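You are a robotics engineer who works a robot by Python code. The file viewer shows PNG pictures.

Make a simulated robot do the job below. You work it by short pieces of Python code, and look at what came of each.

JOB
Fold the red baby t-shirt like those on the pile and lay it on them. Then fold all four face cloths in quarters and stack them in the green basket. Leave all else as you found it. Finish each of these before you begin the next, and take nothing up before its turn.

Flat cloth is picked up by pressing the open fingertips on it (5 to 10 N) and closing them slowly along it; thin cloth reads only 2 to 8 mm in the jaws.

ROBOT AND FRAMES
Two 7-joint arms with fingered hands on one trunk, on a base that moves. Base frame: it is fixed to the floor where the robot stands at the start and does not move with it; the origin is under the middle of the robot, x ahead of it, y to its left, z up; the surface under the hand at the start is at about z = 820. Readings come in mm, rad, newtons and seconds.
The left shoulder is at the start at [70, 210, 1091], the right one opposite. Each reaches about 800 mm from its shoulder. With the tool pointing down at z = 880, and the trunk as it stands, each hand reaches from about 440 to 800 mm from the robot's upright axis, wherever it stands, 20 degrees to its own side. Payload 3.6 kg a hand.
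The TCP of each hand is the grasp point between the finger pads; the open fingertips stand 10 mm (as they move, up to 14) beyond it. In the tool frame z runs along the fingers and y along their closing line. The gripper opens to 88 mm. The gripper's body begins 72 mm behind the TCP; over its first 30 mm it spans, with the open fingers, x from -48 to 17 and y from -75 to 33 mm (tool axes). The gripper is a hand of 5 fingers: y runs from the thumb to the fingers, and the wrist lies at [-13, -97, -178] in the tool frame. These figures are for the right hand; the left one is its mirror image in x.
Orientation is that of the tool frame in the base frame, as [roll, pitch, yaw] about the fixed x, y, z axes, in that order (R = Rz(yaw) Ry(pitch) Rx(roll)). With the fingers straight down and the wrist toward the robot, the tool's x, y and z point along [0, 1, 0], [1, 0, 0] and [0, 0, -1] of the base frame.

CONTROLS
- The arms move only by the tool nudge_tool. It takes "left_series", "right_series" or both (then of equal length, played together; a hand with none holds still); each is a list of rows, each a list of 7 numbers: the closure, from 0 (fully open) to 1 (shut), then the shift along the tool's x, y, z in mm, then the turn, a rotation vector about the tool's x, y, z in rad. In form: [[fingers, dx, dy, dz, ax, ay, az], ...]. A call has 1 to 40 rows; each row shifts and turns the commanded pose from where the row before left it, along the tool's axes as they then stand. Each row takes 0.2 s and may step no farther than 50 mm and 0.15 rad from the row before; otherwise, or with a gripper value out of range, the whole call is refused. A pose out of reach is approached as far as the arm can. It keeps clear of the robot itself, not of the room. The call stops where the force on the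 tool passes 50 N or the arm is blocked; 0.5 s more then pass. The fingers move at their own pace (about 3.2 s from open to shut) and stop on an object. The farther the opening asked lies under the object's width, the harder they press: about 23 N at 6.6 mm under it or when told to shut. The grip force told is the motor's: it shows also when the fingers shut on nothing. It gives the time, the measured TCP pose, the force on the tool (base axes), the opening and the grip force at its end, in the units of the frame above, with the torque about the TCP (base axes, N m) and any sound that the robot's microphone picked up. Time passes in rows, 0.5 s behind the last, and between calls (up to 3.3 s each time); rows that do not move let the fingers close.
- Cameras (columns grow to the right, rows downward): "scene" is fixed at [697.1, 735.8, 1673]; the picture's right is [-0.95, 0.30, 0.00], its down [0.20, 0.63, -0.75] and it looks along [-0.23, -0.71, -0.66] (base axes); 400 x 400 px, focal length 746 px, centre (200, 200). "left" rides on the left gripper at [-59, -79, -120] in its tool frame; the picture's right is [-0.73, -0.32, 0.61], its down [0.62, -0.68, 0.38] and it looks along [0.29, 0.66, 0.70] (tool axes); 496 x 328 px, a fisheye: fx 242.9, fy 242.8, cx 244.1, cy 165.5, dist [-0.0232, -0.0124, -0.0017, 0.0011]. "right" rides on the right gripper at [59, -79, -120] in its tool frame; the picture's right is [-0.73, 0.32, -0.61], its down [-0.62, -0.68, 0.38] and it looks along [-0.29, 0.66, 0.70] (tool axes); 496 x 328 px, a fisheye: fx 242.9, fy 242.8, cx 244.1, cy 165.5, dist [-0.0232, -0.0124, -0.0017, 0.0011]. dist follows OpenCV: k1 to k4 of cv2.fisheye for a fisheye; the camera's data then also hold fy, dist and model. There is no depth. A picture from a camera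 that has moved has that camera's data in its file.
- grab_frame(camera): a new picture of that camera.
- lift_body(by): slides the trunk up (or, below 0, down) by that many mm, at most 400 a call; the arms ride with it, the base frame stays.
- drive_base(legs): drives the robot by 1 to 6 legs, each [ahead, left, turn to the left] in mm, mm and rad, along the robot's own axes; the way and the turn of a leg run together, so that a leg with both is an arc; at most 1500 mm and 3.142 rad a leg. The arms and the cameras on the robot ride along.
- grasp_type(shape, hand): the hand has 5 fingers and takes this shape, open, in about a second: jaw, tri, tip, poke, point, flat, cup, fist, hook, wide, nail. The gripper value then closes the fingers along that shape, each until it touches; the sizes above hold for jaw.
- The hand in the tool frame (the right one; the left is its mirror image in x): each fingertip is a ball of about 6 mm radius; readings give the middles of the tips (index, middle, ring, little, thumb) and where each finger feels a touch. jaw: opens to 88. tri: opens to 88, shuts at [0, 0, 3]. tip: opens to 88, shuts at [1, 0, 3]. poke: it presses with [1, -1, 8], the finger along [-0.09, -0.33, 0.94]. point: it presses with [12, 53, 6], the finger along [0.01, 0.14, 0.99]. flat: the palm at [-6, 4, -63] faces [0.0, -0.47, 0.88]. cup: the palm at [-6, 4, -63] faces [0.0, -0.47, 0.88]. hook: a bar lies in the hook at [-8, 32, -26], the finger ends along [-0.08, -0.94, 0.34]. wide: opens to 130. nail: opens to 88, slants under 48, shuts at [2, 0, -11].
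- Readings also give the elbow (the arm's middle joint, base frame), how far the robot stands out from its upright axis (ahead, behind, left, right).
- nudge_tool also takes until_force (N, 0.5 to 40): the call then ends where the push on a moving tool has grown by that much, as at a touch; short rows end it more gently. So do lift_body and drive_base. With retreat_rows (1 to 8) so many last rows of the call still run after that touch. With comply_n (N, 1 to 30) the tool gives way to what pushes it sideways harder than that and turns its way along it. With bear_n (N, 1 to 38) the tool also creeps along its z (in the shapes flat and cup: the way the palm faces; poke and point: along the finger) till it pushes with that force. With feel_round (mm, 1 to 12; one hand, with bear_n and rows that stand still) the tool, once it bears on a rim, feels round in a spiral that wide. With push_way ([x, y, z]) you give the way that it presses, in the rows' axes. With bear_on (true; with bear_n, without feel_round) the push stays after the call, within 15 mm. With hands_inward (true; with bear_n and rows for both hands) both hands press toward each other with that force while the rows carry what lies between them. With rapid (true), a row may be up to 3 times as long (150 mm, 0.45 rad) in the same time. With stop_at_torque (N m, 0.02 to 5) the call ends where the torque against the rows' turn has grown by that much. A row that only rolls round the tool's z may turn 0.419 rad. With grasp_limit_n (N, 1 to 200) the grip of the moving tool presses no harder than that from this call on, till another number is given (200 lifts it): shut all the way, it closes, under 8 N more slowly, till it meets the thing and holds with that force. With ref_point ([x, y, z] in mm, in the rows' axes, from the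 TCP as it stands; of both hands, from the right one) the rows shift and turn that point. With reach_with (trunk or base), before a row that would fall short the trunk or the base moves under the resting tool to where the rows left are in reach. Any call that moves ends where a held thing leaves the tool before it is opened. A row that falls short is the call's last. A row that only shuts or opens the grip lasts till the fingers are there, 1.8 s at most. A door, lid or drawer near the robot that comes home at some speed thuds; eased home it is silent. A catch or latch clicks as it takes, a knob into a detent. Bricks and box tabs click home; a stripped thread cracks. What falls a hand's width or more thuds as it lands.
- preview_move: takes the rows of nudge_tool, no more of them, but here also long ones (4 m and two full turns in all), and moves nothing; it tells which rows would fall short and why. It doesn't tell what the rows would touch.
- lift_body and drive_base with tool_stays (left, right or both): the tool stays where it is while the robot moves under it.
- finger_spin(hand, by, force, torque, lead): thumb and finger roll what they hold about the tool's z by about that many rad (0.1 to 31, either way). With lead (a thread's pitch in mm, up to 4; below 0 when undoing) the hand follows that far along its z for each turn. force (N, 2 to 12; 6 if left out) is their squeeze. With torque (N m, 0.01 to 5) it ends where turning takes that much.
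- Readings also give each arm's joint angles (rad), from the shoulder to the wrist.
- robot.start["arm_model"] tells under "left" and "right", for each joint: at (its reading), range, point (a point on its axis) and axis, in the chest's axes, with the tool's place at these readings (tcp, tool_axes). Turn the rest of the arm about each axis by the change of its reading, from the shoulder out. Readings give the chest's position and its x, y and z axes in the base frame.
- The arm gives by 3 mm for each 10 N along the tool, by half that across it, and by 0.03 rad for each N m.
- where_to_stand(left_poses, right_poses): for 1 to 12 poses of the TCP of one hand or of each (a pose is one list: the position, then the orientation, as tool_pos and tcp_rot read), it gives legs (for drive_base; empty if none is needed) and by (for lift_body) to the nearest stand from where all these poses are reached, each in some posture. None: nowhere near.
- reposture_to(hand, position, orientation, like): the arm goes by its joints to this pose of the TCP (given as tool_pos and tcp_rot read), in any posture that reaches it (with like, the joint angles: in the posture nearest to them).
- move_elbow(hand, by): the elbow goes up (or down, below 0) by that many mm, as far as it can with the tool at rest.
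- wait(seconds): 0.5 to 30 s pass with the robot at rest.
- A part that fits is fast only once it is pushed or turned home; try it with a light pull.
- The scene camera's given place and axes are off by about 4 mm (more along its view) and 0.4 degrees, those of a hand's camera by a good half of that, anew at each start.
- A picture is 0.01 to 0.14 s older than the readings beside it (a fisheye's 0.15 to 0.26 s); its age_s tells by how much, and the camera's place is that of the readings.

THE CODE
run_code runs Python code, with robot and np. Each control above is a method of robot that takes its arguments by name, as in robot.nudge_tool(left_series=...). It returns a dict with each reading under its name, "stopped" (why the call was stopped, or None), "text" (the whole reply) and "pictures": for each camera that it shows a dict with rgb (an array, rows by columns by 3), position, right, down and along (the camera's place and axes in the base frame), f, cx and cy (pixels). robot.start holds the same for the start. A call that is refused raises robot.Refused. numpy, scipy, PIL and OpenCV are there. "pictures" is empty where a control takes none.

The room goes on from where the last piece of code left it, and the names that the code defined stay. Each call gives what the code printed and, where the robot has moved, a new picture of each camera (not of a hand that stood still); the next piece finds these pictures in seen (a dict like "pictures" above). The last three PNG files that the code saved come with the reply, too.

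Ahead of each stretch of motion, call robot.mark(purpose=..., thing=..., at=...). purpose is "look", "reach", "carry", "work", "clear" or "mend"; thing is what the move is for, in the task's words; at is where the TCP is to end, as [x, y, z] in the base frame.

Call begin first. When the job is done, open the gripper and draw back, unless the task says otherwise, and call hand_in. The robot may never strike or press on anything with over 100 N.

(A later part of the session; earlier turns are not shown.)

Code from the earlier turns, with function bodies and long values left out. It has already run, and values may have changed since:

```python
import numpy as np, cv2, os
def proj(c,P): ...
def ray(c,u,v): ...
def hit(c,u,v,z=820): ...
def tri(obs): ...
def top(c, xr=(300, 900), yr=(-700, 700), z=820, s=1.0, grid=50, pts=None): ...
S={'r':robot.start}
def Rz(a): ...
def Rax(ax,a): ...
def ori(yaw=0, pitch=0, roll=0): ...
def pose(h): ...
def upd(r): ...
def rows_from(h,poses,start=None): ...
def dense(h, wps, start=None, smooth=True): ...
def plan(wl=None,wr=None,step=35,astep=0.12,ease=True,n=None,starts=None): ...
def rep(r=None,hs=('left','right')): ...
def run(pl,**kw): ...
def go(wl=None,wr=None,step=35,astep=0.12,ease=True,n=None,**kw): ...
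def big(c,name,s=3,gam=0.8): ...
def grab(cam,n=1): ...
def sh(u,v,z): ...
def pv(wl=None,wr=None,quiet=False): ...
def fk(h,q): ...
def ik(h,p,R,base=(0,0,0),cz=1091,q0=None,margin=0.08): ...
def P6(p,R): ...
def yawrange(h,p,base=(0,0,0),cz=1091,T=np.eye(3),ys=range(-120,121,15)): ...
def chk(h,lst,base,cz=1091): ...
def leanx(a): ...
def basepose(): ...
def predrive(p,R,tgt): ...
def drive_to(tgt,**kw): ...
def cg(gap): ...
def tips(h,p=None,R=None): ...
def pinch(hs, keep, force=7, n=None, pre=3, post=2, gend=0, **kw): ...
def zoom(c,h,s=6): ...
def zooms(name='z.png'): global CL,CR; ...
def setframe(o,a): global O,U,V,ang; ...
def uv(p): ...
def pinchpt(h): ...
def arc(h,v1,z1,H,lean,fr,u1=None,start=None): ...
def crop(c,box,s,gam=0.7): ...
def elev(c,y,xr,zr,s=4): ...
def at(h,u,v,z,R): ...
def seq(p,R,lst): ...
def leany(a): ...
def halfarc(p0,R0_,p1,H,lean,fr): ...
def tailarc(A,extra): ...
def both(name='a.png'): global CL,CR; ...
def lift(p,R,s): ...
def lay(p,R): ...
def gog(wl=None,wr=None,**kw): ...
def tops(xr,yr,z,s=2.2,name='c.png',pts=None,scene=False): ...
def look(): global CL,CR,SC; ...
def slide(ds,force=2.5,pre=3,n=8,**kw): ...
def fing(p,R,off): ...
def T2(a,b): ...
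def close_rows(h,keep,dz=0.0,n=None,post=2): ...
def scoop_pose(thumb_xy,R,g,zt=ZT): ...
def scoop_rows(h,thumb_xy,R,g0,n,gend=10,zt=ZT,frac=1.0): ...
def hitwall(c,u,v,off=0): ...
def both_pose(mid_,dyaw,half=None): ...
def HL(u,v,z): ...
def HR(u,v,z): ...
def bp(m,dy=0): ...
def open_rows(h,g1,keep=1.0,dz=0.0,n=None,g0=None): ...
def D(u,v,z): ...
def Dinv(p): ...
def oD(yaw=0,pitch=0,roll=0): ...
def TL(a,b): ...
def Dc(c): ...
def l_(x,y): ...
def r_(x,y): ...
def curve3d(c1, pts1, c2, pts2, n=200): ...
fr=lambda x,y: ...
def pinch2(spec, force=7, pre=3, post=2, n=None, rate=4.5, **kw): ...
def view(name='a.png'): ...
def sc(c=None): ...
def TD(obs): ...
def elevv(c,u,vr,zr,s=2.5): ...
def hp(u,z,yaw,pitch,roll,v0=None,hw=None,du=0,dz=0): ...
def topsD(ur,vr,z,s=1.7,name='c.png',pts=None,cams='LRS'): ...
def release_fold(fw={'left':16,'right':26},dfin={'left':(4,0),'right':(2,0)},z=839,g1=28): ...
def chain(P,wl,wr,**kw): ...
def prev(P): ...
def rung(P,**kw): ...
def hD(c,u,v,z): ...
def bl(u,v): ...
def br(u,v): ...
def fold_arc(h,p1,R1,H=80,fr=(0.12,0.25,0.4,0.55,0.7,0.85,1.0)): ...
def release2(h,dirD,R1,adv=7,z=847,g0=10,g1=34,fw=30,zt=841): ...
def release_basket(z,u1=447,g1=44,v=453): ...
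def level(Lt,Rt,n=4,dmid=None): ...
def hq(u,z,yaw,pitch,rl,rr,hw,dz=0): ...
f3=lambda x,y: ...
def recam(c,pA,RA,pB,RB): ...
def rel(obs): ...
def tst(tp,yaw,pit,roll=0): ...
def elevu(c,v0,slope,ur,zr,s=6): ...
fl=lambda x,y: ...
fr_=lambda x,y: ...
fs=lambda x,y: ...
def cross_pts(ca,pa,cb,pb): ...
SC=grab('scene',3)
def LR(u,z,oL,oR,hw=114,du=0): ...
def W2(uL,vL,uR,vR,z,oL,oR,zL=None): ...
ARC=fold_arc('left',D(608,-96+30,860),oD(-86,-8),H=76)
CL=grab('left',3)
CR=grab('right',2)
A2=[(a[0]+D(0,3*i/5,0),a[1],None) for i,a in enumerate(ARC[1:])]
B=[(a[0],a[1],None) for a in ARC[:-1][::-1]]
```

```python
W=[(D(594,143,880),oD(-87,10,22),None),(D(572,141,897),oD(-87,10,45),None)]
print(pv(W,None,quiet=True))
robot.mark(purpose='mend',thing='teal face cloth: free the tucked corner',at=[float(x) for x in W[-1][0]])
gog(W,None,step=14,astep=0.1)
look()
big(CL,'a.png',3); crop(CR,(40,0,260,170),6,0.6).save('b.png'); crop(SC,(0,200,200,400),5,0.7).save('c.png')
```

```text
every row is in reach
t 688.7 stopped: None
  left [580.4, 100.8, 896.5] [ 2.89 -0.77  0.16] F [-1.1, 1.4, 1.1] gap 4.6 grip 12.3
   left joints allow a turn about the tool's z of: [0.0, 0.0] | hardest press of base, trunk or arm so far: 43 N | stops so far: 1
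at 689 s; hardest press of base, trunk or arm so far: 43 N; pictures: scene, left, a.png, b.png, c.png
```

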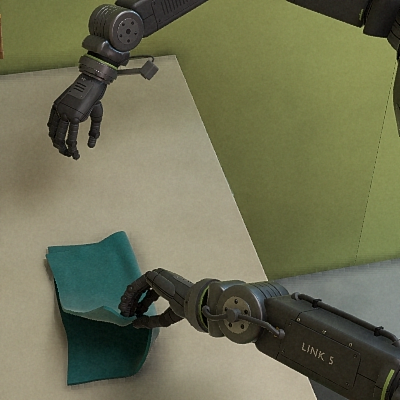

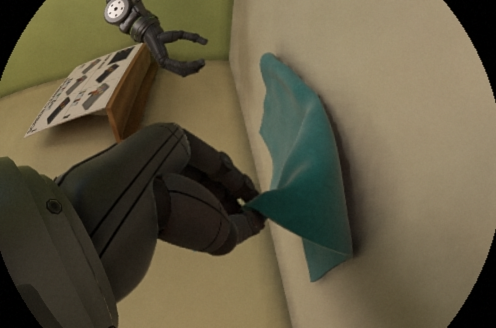

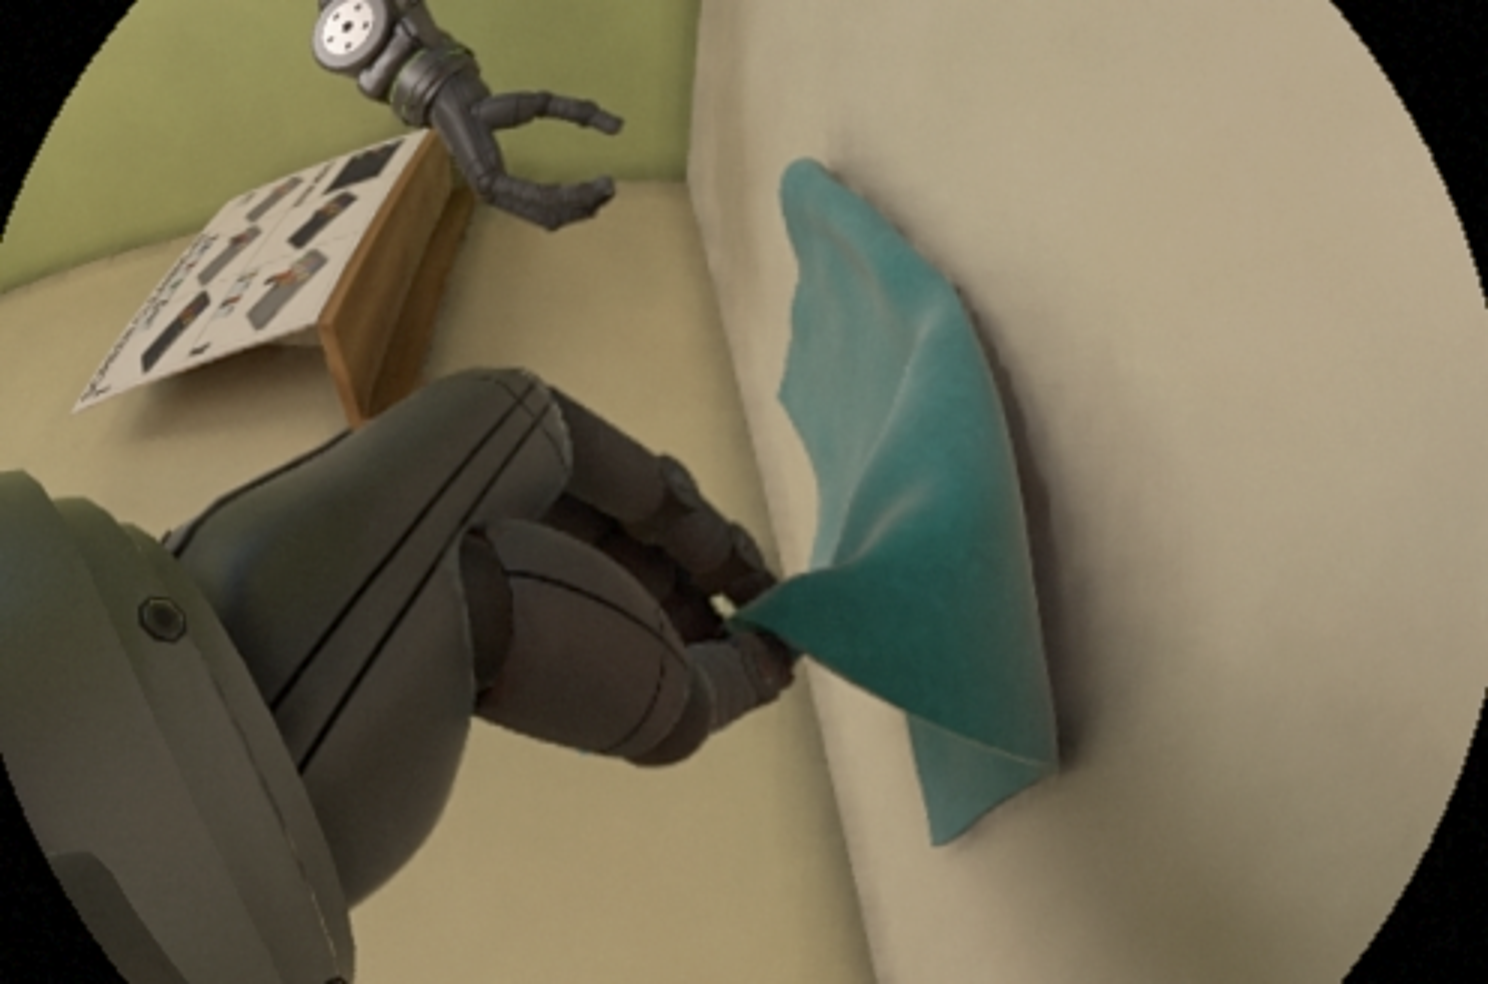

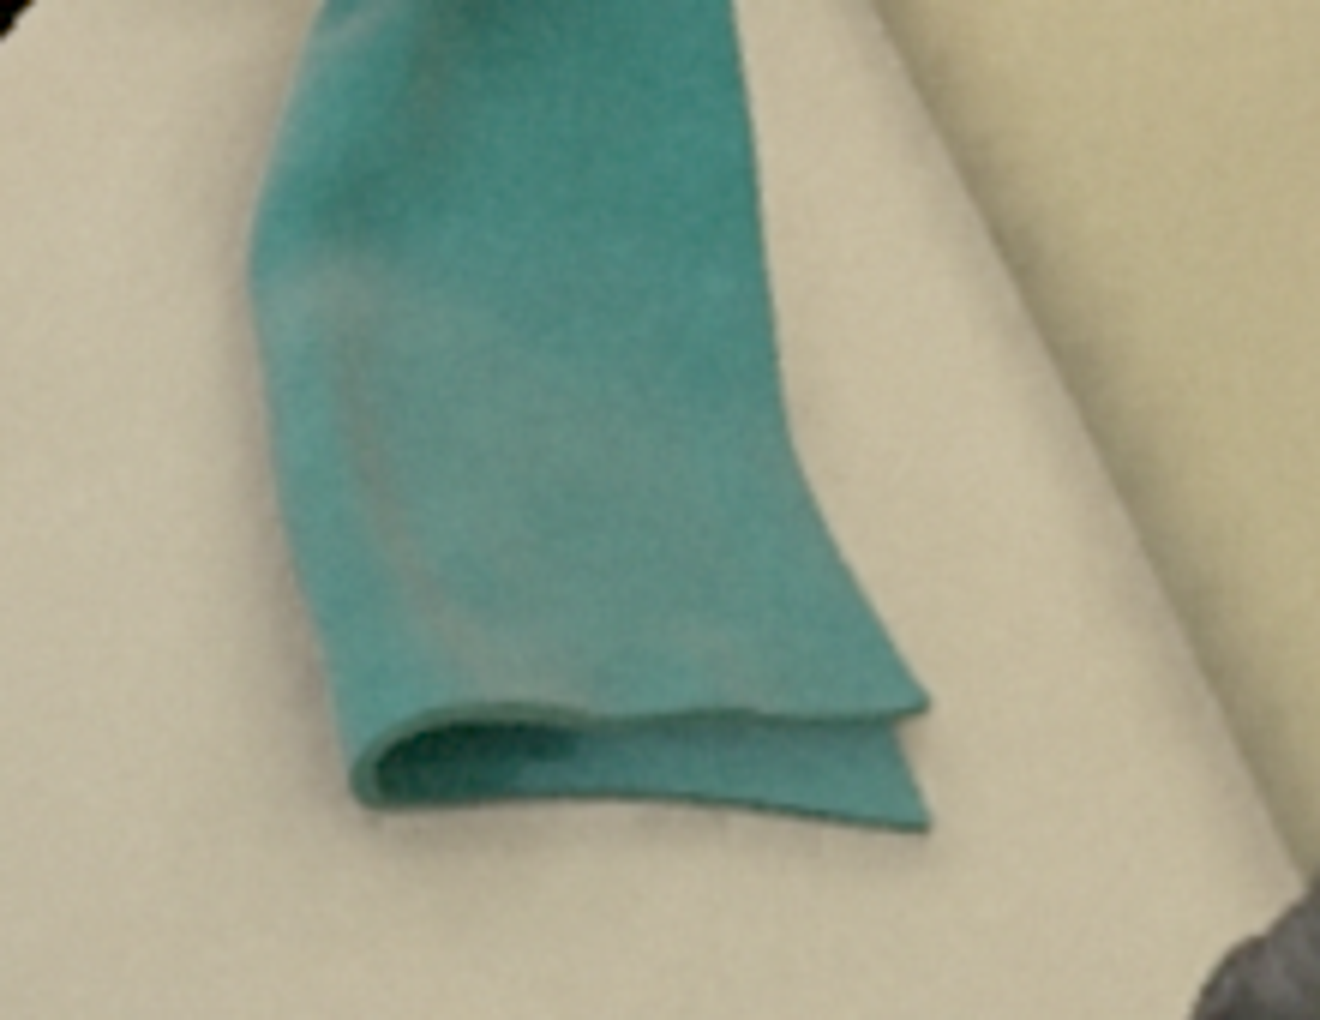

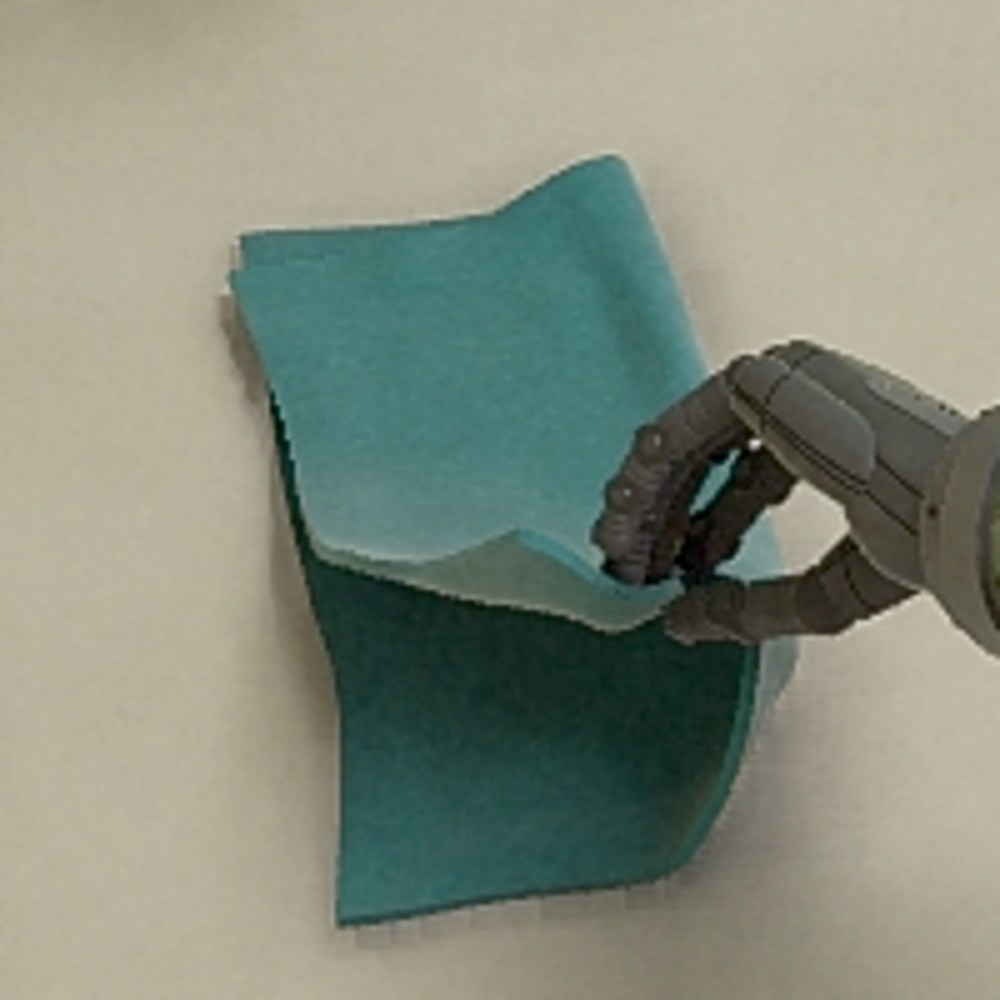

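```python
topsD((500,730),(-150,220),824,s=2.2,name='c.png',cams='RS')
c=lambda x,y:(40+x/6,y/6)
print('bottom far right',hD(CR,*c(928,828),822),'bottom mid',hD(CR,*c(640,797),821),'loop',hD(CR,*c(370,805),823))
s=lambda x,y:(x/5,200+y/5)
print('top far right',TD([(CR,*c(930,707)),(sc(),*s(232,272))]))
print('bottom far right',TD([(CR,*c(928,828)),(sc(),*s(240,236))]))
print('top mid',TD([(CR,*c(610,722)),(sc(),*s(495,212))]))
print('B',hD(sc(),*s(340,922),822),hD(CL,935/3,845/3,822), 'left edge',hD(sc(),*s(560,892),822))
print('A',hD(sc(),*s(517,532),930))
```

```text
bottom far right [679.7 -97.8 822. ] bottom mid [613.8 -89.  821. ] loop [558.  -90.6 823. ]
top far right (array([682.1, -73. , 832.3]), [1.0, 1.0])
bottom far right (array([678.4, -98.1, 822.6]), [0.7, 0.7])
top mid (array([600.7, -80.1, 833.4]), [3.5, 3.5])
B [674.5 168.8 822. ] [688.7 169.7 822. ] left edge [615.7 173.3 822. ]
A [613. 138. 930.]
at 689 s; hardest press of base, trunk or arm so far: 43 N; pictures: c.png
```

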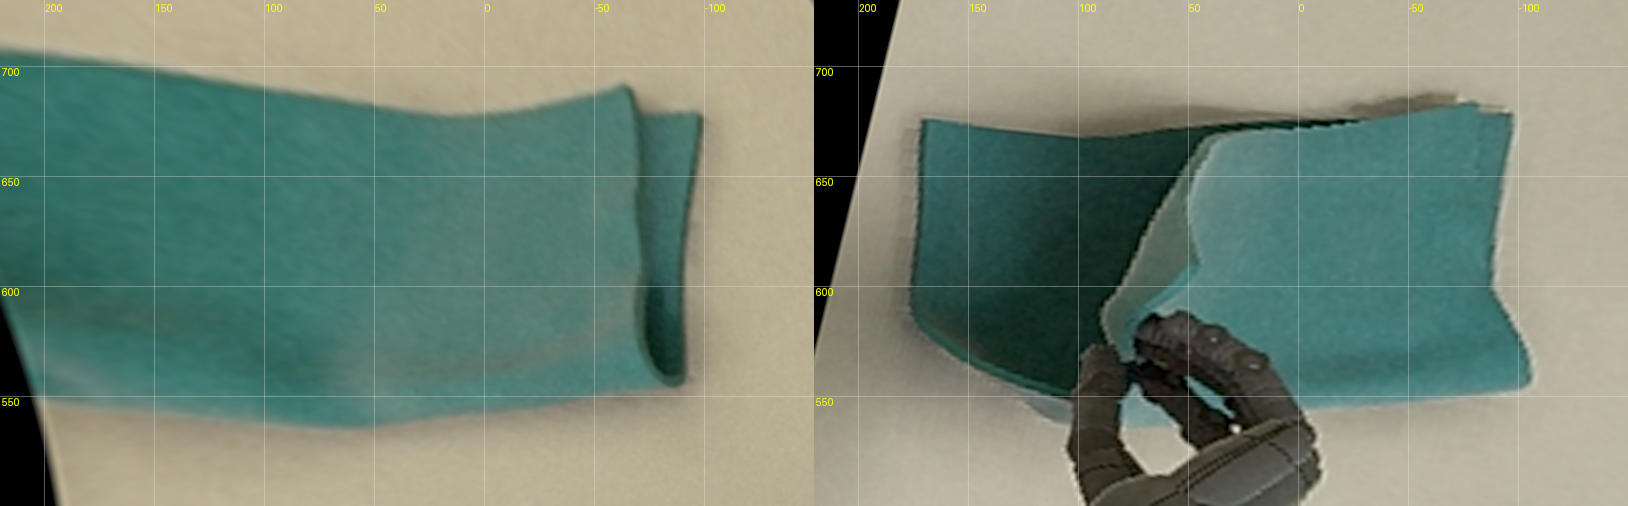

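```python
W=[(D(594,144,884),oD(-87,10,24),None),(D(610,148,864),oD(-87,12,6),None),(D(614,152,848),oD(-87,13,0),None)]
robot.mark(purpose='mend',thing='teal face cloth: lay the upper layer back',at=[float(x) for x in W[-1][0]])
gog(W,None,step=14,astep=0.1)
look()
big(CL,'a.png',3); crop(CR,(40,0,260,170),6,0.6).save('b.png')
topsD((500,730),(-150,220),826,s=1.7,name='c.png')
```

```text
t 691.3 stopped: None
  left [622.8, 108.4, 848.5] [ 2.92 -0.   -0.02] F [0.2, 0.1, 1.7] gap 4.8 grip 11.8
   left joints allow a turn about the tool's z of: [0.524, -0.698] | hardest press of base, trunk or arm so far: 43 N | stops so far: 1
at 691 s; hardest press of base, trunk or arm so far: 43 N; pictures: scene, left, a.png, b.png, c.png
```

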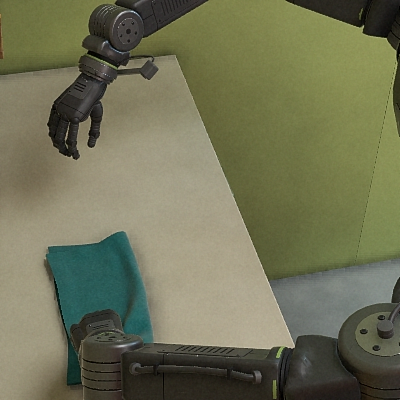

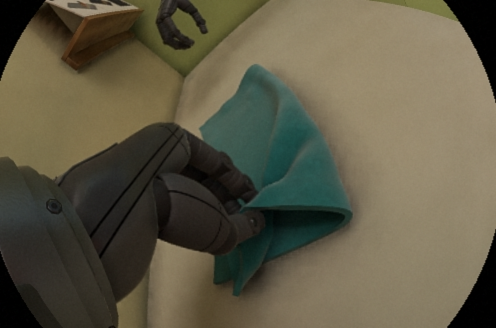

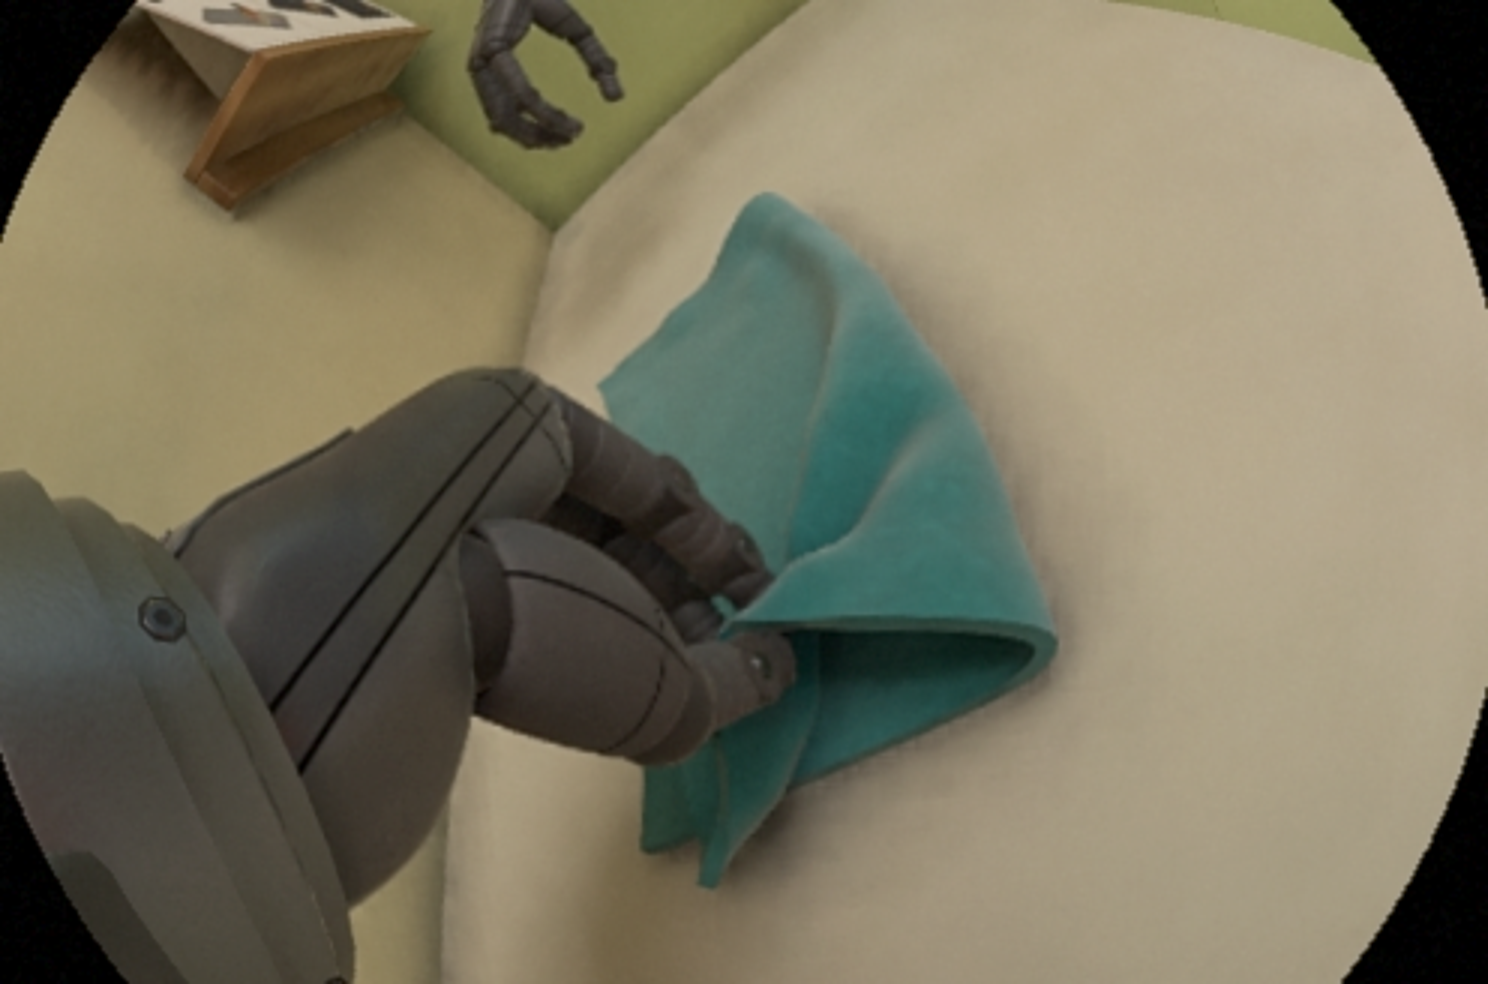

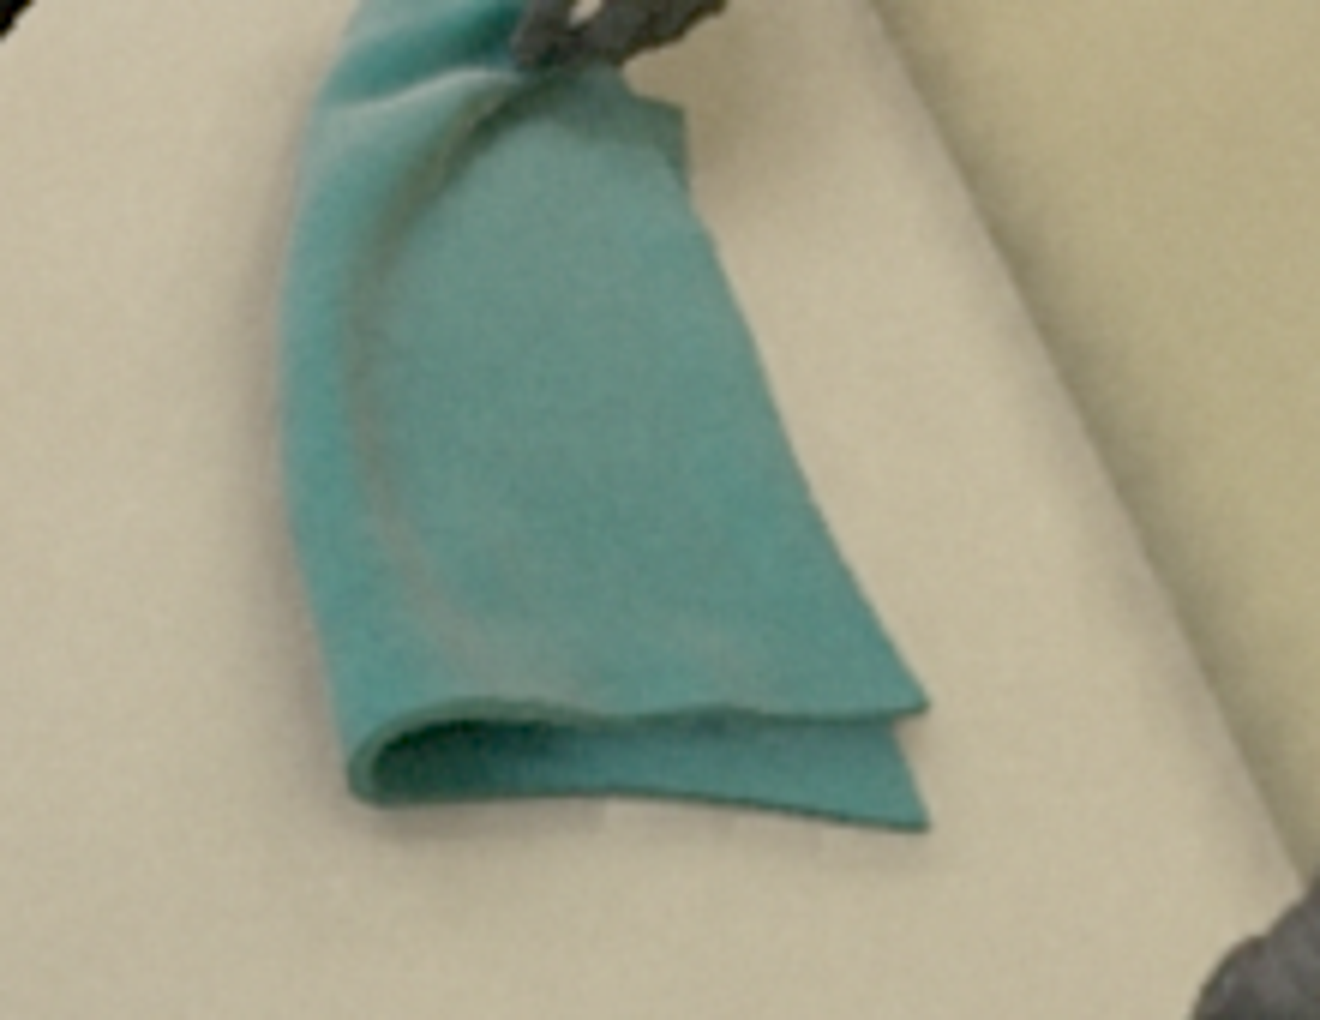

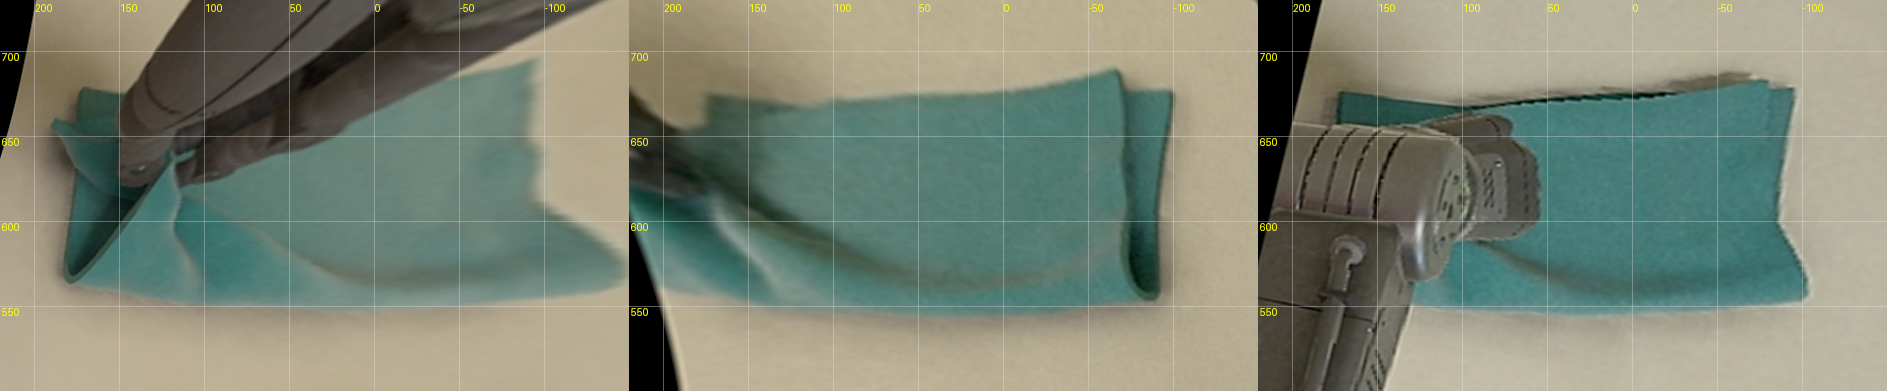

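```python
print(S['r']['right_fingertips'])
Rr=oD(76,7); pr=scoop_pose(D(656,-84,0)[:2],Rr,30,zt=830)
print(Dinv(pr), (pr+Rr@np.array([-13,-97,-178])).round(0))
W=[(pr+[-8,-25,45],oD(68,7),None),(pr+[0,0,18],Rr,cg(30))]
print(pv(None,W+[(pr,Rr,None)],quiet=True))
robot.mark(purpose='mend',thing='far right corner of the teal face cloth',at=[float(x) for x in pr])
gog(None,W,step=30)
CR=grab('right',3)
crop(CR,(110,120,310,300),6,0.6).save('a.png')
topsD((590,720),(-130,0),830,s=6,name='c.png',cams='R')
print([Dinv(t).round(1) for t in tips('right')])
```

```text
[[5.2, 21.0, 3.4], [-9.8, 21.1, 2.9], [-23.8, 21.4, -0.5], [-36.5, 22.9, -10.2], [0.5, -20.4, 1.9]]
[660.98352585 -64.01216954 834.54434851] [ 631. -226.  999.]
right hand would fall short: row 2, 3 (row 2: the arm is stretched; short by 28.0 mm and 0.105 rad; no clear posture reaches the last pose from here; it does with the base 100.0 mm ahead and 0.0 to the left; it does with the tool turned by [-0.157, -0.489, -0.07] rad about the base axes; with reach_with the robot looks for a place from which the rows are in reach)
NOT MOVED: right hand would fall short: row 2 (row 2: the arm is stretched; short by 28.0 mm and 0.105 rad; no clear posture reaches the last pose from here; it does with the base 100.0 mm ahead and 0.0 to the left; it does with the tool turned by [-0.157, -0.489, -0.07] rad about the base axes; with reach_with the robot looks for a place from which the rows are in reach)
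Traceback (most recent call last):
  File "code286", line 7, in <module>
    gog(None,W,step=30)
    ~~~^^^^^^^^^^^^^^^^
  File "code52", line 5, in gog
    print('NOT MOVED:',t); raise RuntimeError('out of reach')
                           ^^^^^^^^^^^^^^^^^^^^^^^^^^^^^^^^^^
RuntimeError: out of reach
at 691 s; hardest press of base, trunk or arm so far: 43 N; pictures: scene
```

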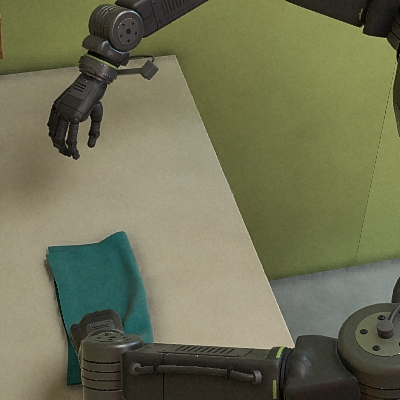

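```python
for yw,rl in [(74,-12),(74,-18),(66,-8),(66,-14),(58,-6)]:
    Rr=oD(yw,7,rl); pr=scoop_pose(D(658,-84,0)[:2],Rr,30,zt=830)
    W=[(pr+[-8,-25,45],oD(yw-8,7,rl*0.7),None),(pr+[0,0,18],Rr,cg(30))]
    print(yw,rl,pv(None,W+[(pr,Rr,None),(pr+D(-4,-22,6),Rr,None)],quiet=True)[:120])
```

```text
74 -12 every row is in reach
74 -18 every row is in reach
66 -8 every row is in reach
66 -14 every row is in reach
58 -6 every row is in reach
at 691 s; hardest press of base, trunk or arm so far: 43 N; pictures: scene
```

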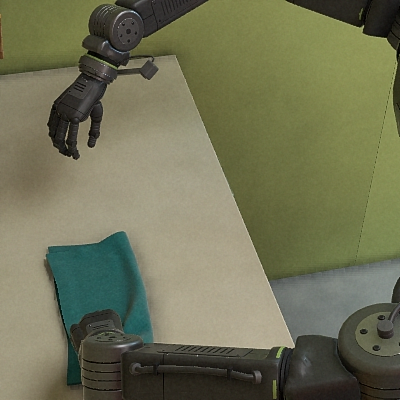

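```python
Rr=oD(72,7,-12); pr=scoop_pose(D(657,-84,0)[:2],Rr,30,zt=830)
W=[(pr+[-8,-25,45],oD(64,7,-8),None),(pr+[0,0,18],Rr,cg(30))]
robot.mark(purpose='mend',thing='far right corner of the teal face cloth',at=[float(x) for x in pr])
gog(None,W,step=30)
CR=grab('right',3)
crop(CR,(110,120,310,300),6,0.6).save('a.png')
topsD((590,720),(-130,0),830,s=6,name='c.png',cams='R')
print([Dinv(t).round(1) for t in tips('right')])
```

```text
t 694.3 stopped: None
  right [657.0, -110.4, 852.7] [3.02 0.2  2.73] F [0.1, -0.2, -0.5] gap 30.3 grip 0.1
   right joints allow a turn about the tool's z of: [0.349, -0.175] | hardest press of base, trunk or arm so far: 43 N | stops so far: 1
[array([665.6, -42.6, 850.9]), array([679.3, -47.5, 854.4]), array([691.6, -51.9, 860.5]), array([701.5, -55.1, 872.7]), array([656.8, -83.3, 848.3])]
at 694 s; hardest press of base, trunk or arm so far: 43 N; pictures: scene, right, a.png, c.png
```

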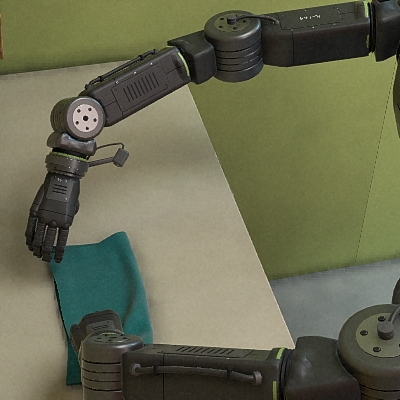

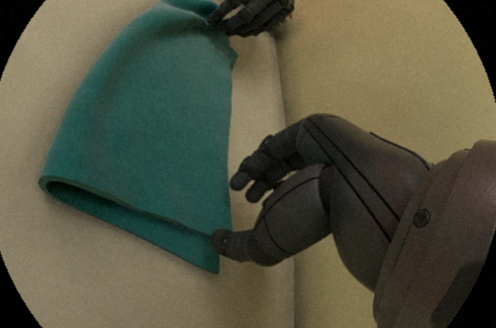

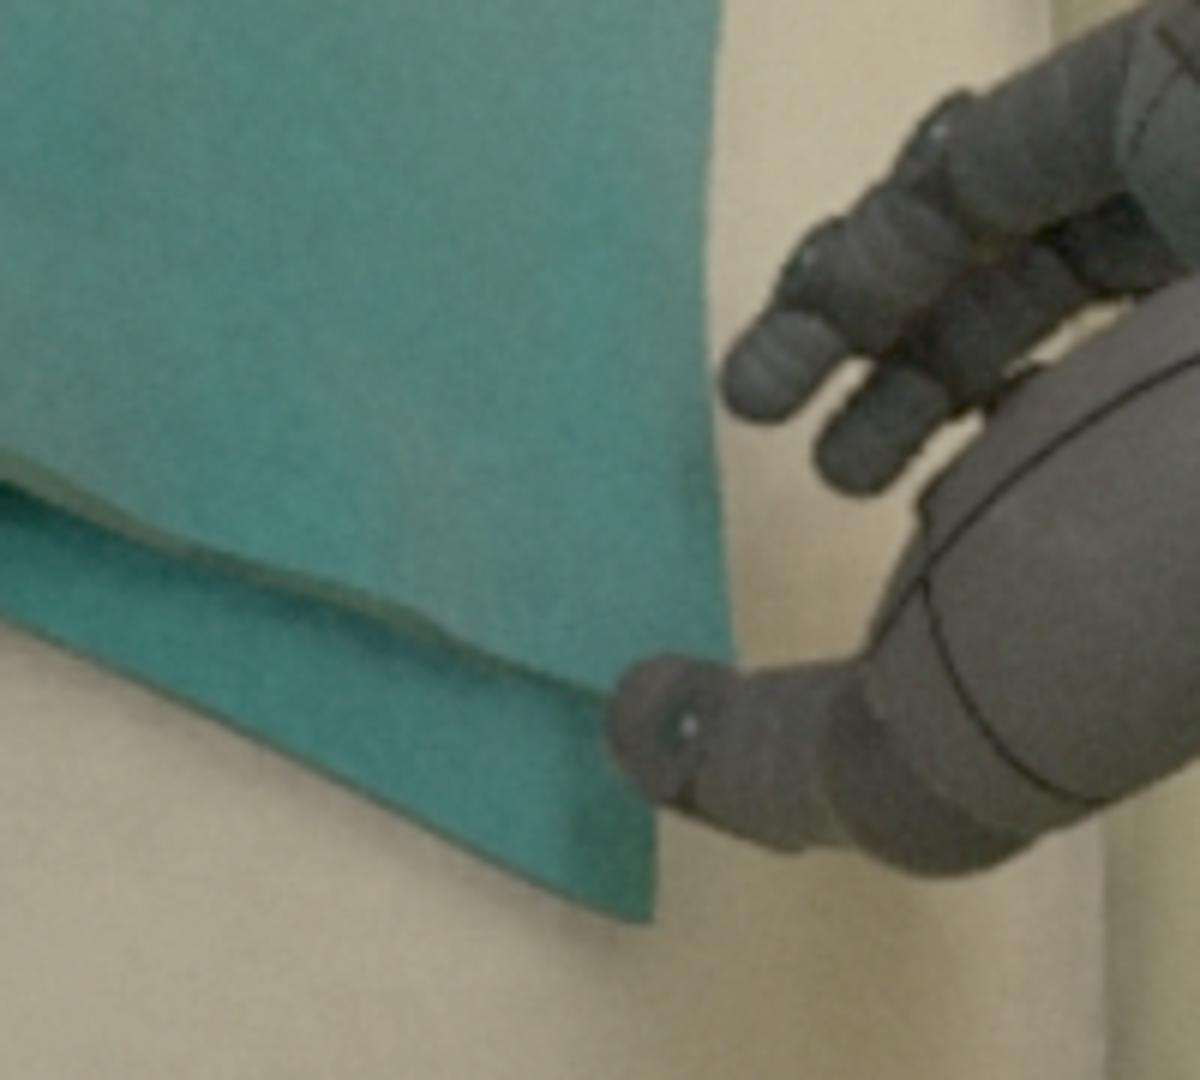

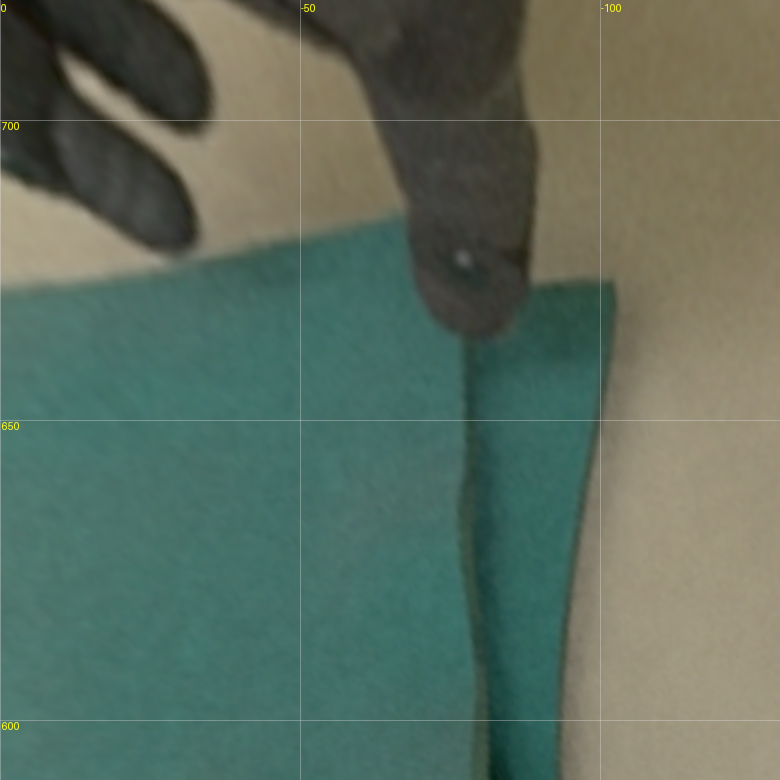

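```python
Rr=oD(72,9,-12); pr=scoop_pose(D(655,-86.5,0)[:2],Rr,30,zt=831.5)
robot.mark(purpose='mend',thing='square the upper layer of the teal face cloth',at=[float(x) for x in pr])
gog(None,[(pr,Rr,None)],step=10)
pinch2({'right':dict(keep=-0.8)},force=3,pre=1,grasp_limit_n=8)
CR=grab('right',3)
crop(CR,(110,120,310,300),6,0.6).save('a.png')
topsD((540,720),(-130,40),828,s=4,name='c.png',cams='RS')
print([Dinv(t).round(1) for t in tips('right')])
```

```text
t 695.3 stopped: None
  right [654.9, -112.4, 836.7] [2.98 0.2  2.72] F [-0.6, -0.3, 0.3] gap 30.4 grip 0.0
   right joints allow a turn about the tool's z of: [0.349, -0.175] | hardest press of base, trunk or arm so far: 43 N | stops so far: 1
t 697.8 stopped: None
  right [651.8, -121.4, 833.3] [2.97 0.21 2.72] F [0.9, 1.1, 4.1] gap 13.1 grip 7.8
   left_mean force: [0.3, -0.34, 1.63] | right_mean force: [0.51, 1.12, 3.46] | right joints allow a turn about the tool's z of: [0.349, -0.175] | hardest press of base, trunk or arm so far: 43 N | stops so far: 1
right [[5.0, 12.5, 2.9], [-8.8, 12.2, 2.0], [-22.9, 9.4, 0.1], [-36.2, 10.7, -10.0], [0.2, -4.5, 0.0]]
[array([658.6, -62. , 831.5]), array([671. , -67. , 835.2]), array([682.6, -74.5, 839.4]), array([692.8, -78.6, 852.1]), array([657.1, -79.8, 832.5])]
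at 698 s; hardest press of base, trunk or arm so far: 43 N; pictures: scene, right, a.png, c.png
```

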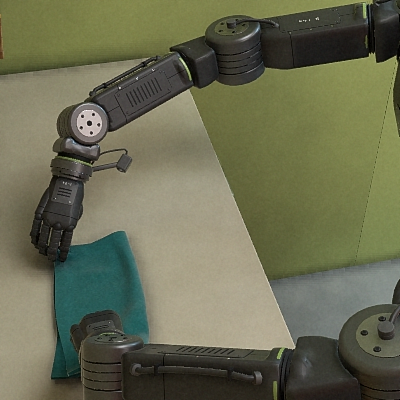

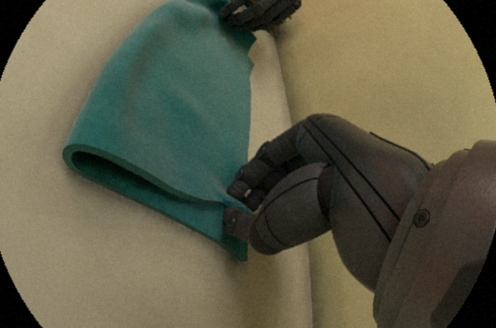

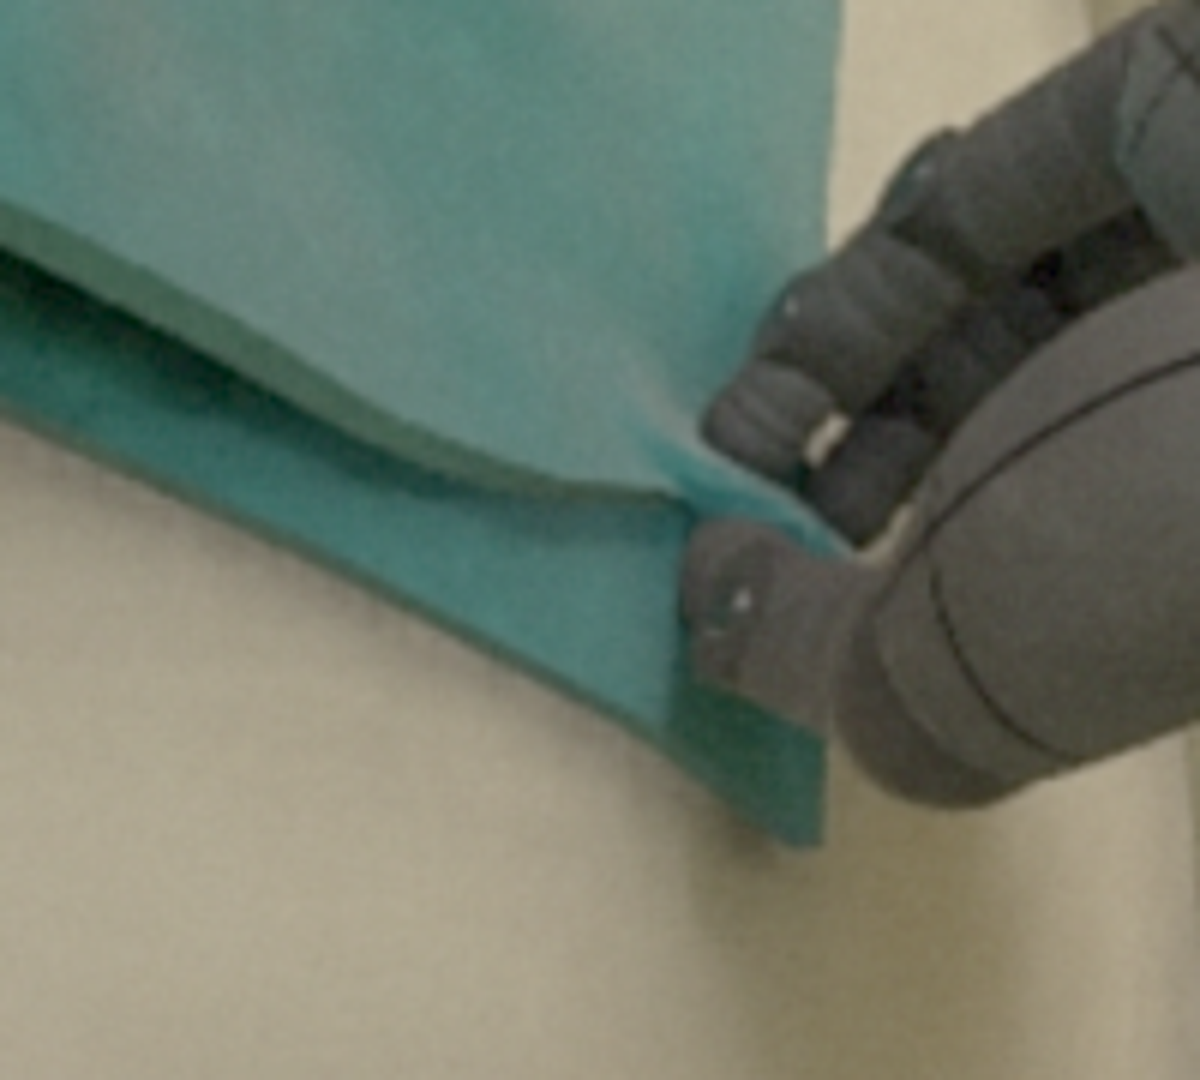

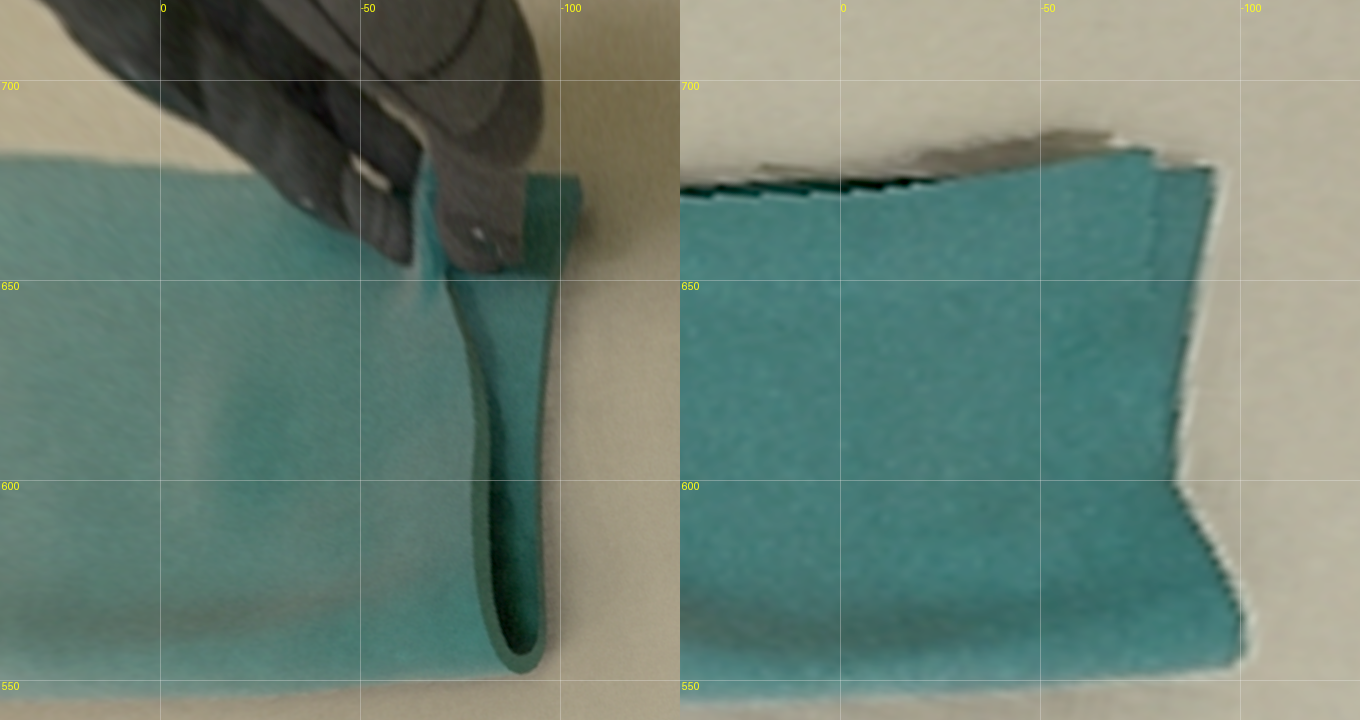

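```python
p,R=pose('right')
gog(None,[(p+[0,0,11],R,None)],step=6)
look()
crop(CR,(110,120,310,300),6,0.6).save('a.png'); big(CL,'b.png',3)
topsD((500,730),(-150,220),826,s=1.7,name='c.png')
```

```text
t 698.7 stopped: None
  right [651.6, -122.4, 841.2] [2.98 0.2  2.72] F [-0.1, 0.3, -1.4] gap 10.5 grip 8.1
   right joints allow a turn about the tool's z of: [0.349, -0.175] | hardest press of base, trunk or arm so far: 43 N | stops so far: 1
at 699 s; hardest press of base, trunk or arm so far: 43 N; pictures: scene, right, a.png, b.png, c.png
```

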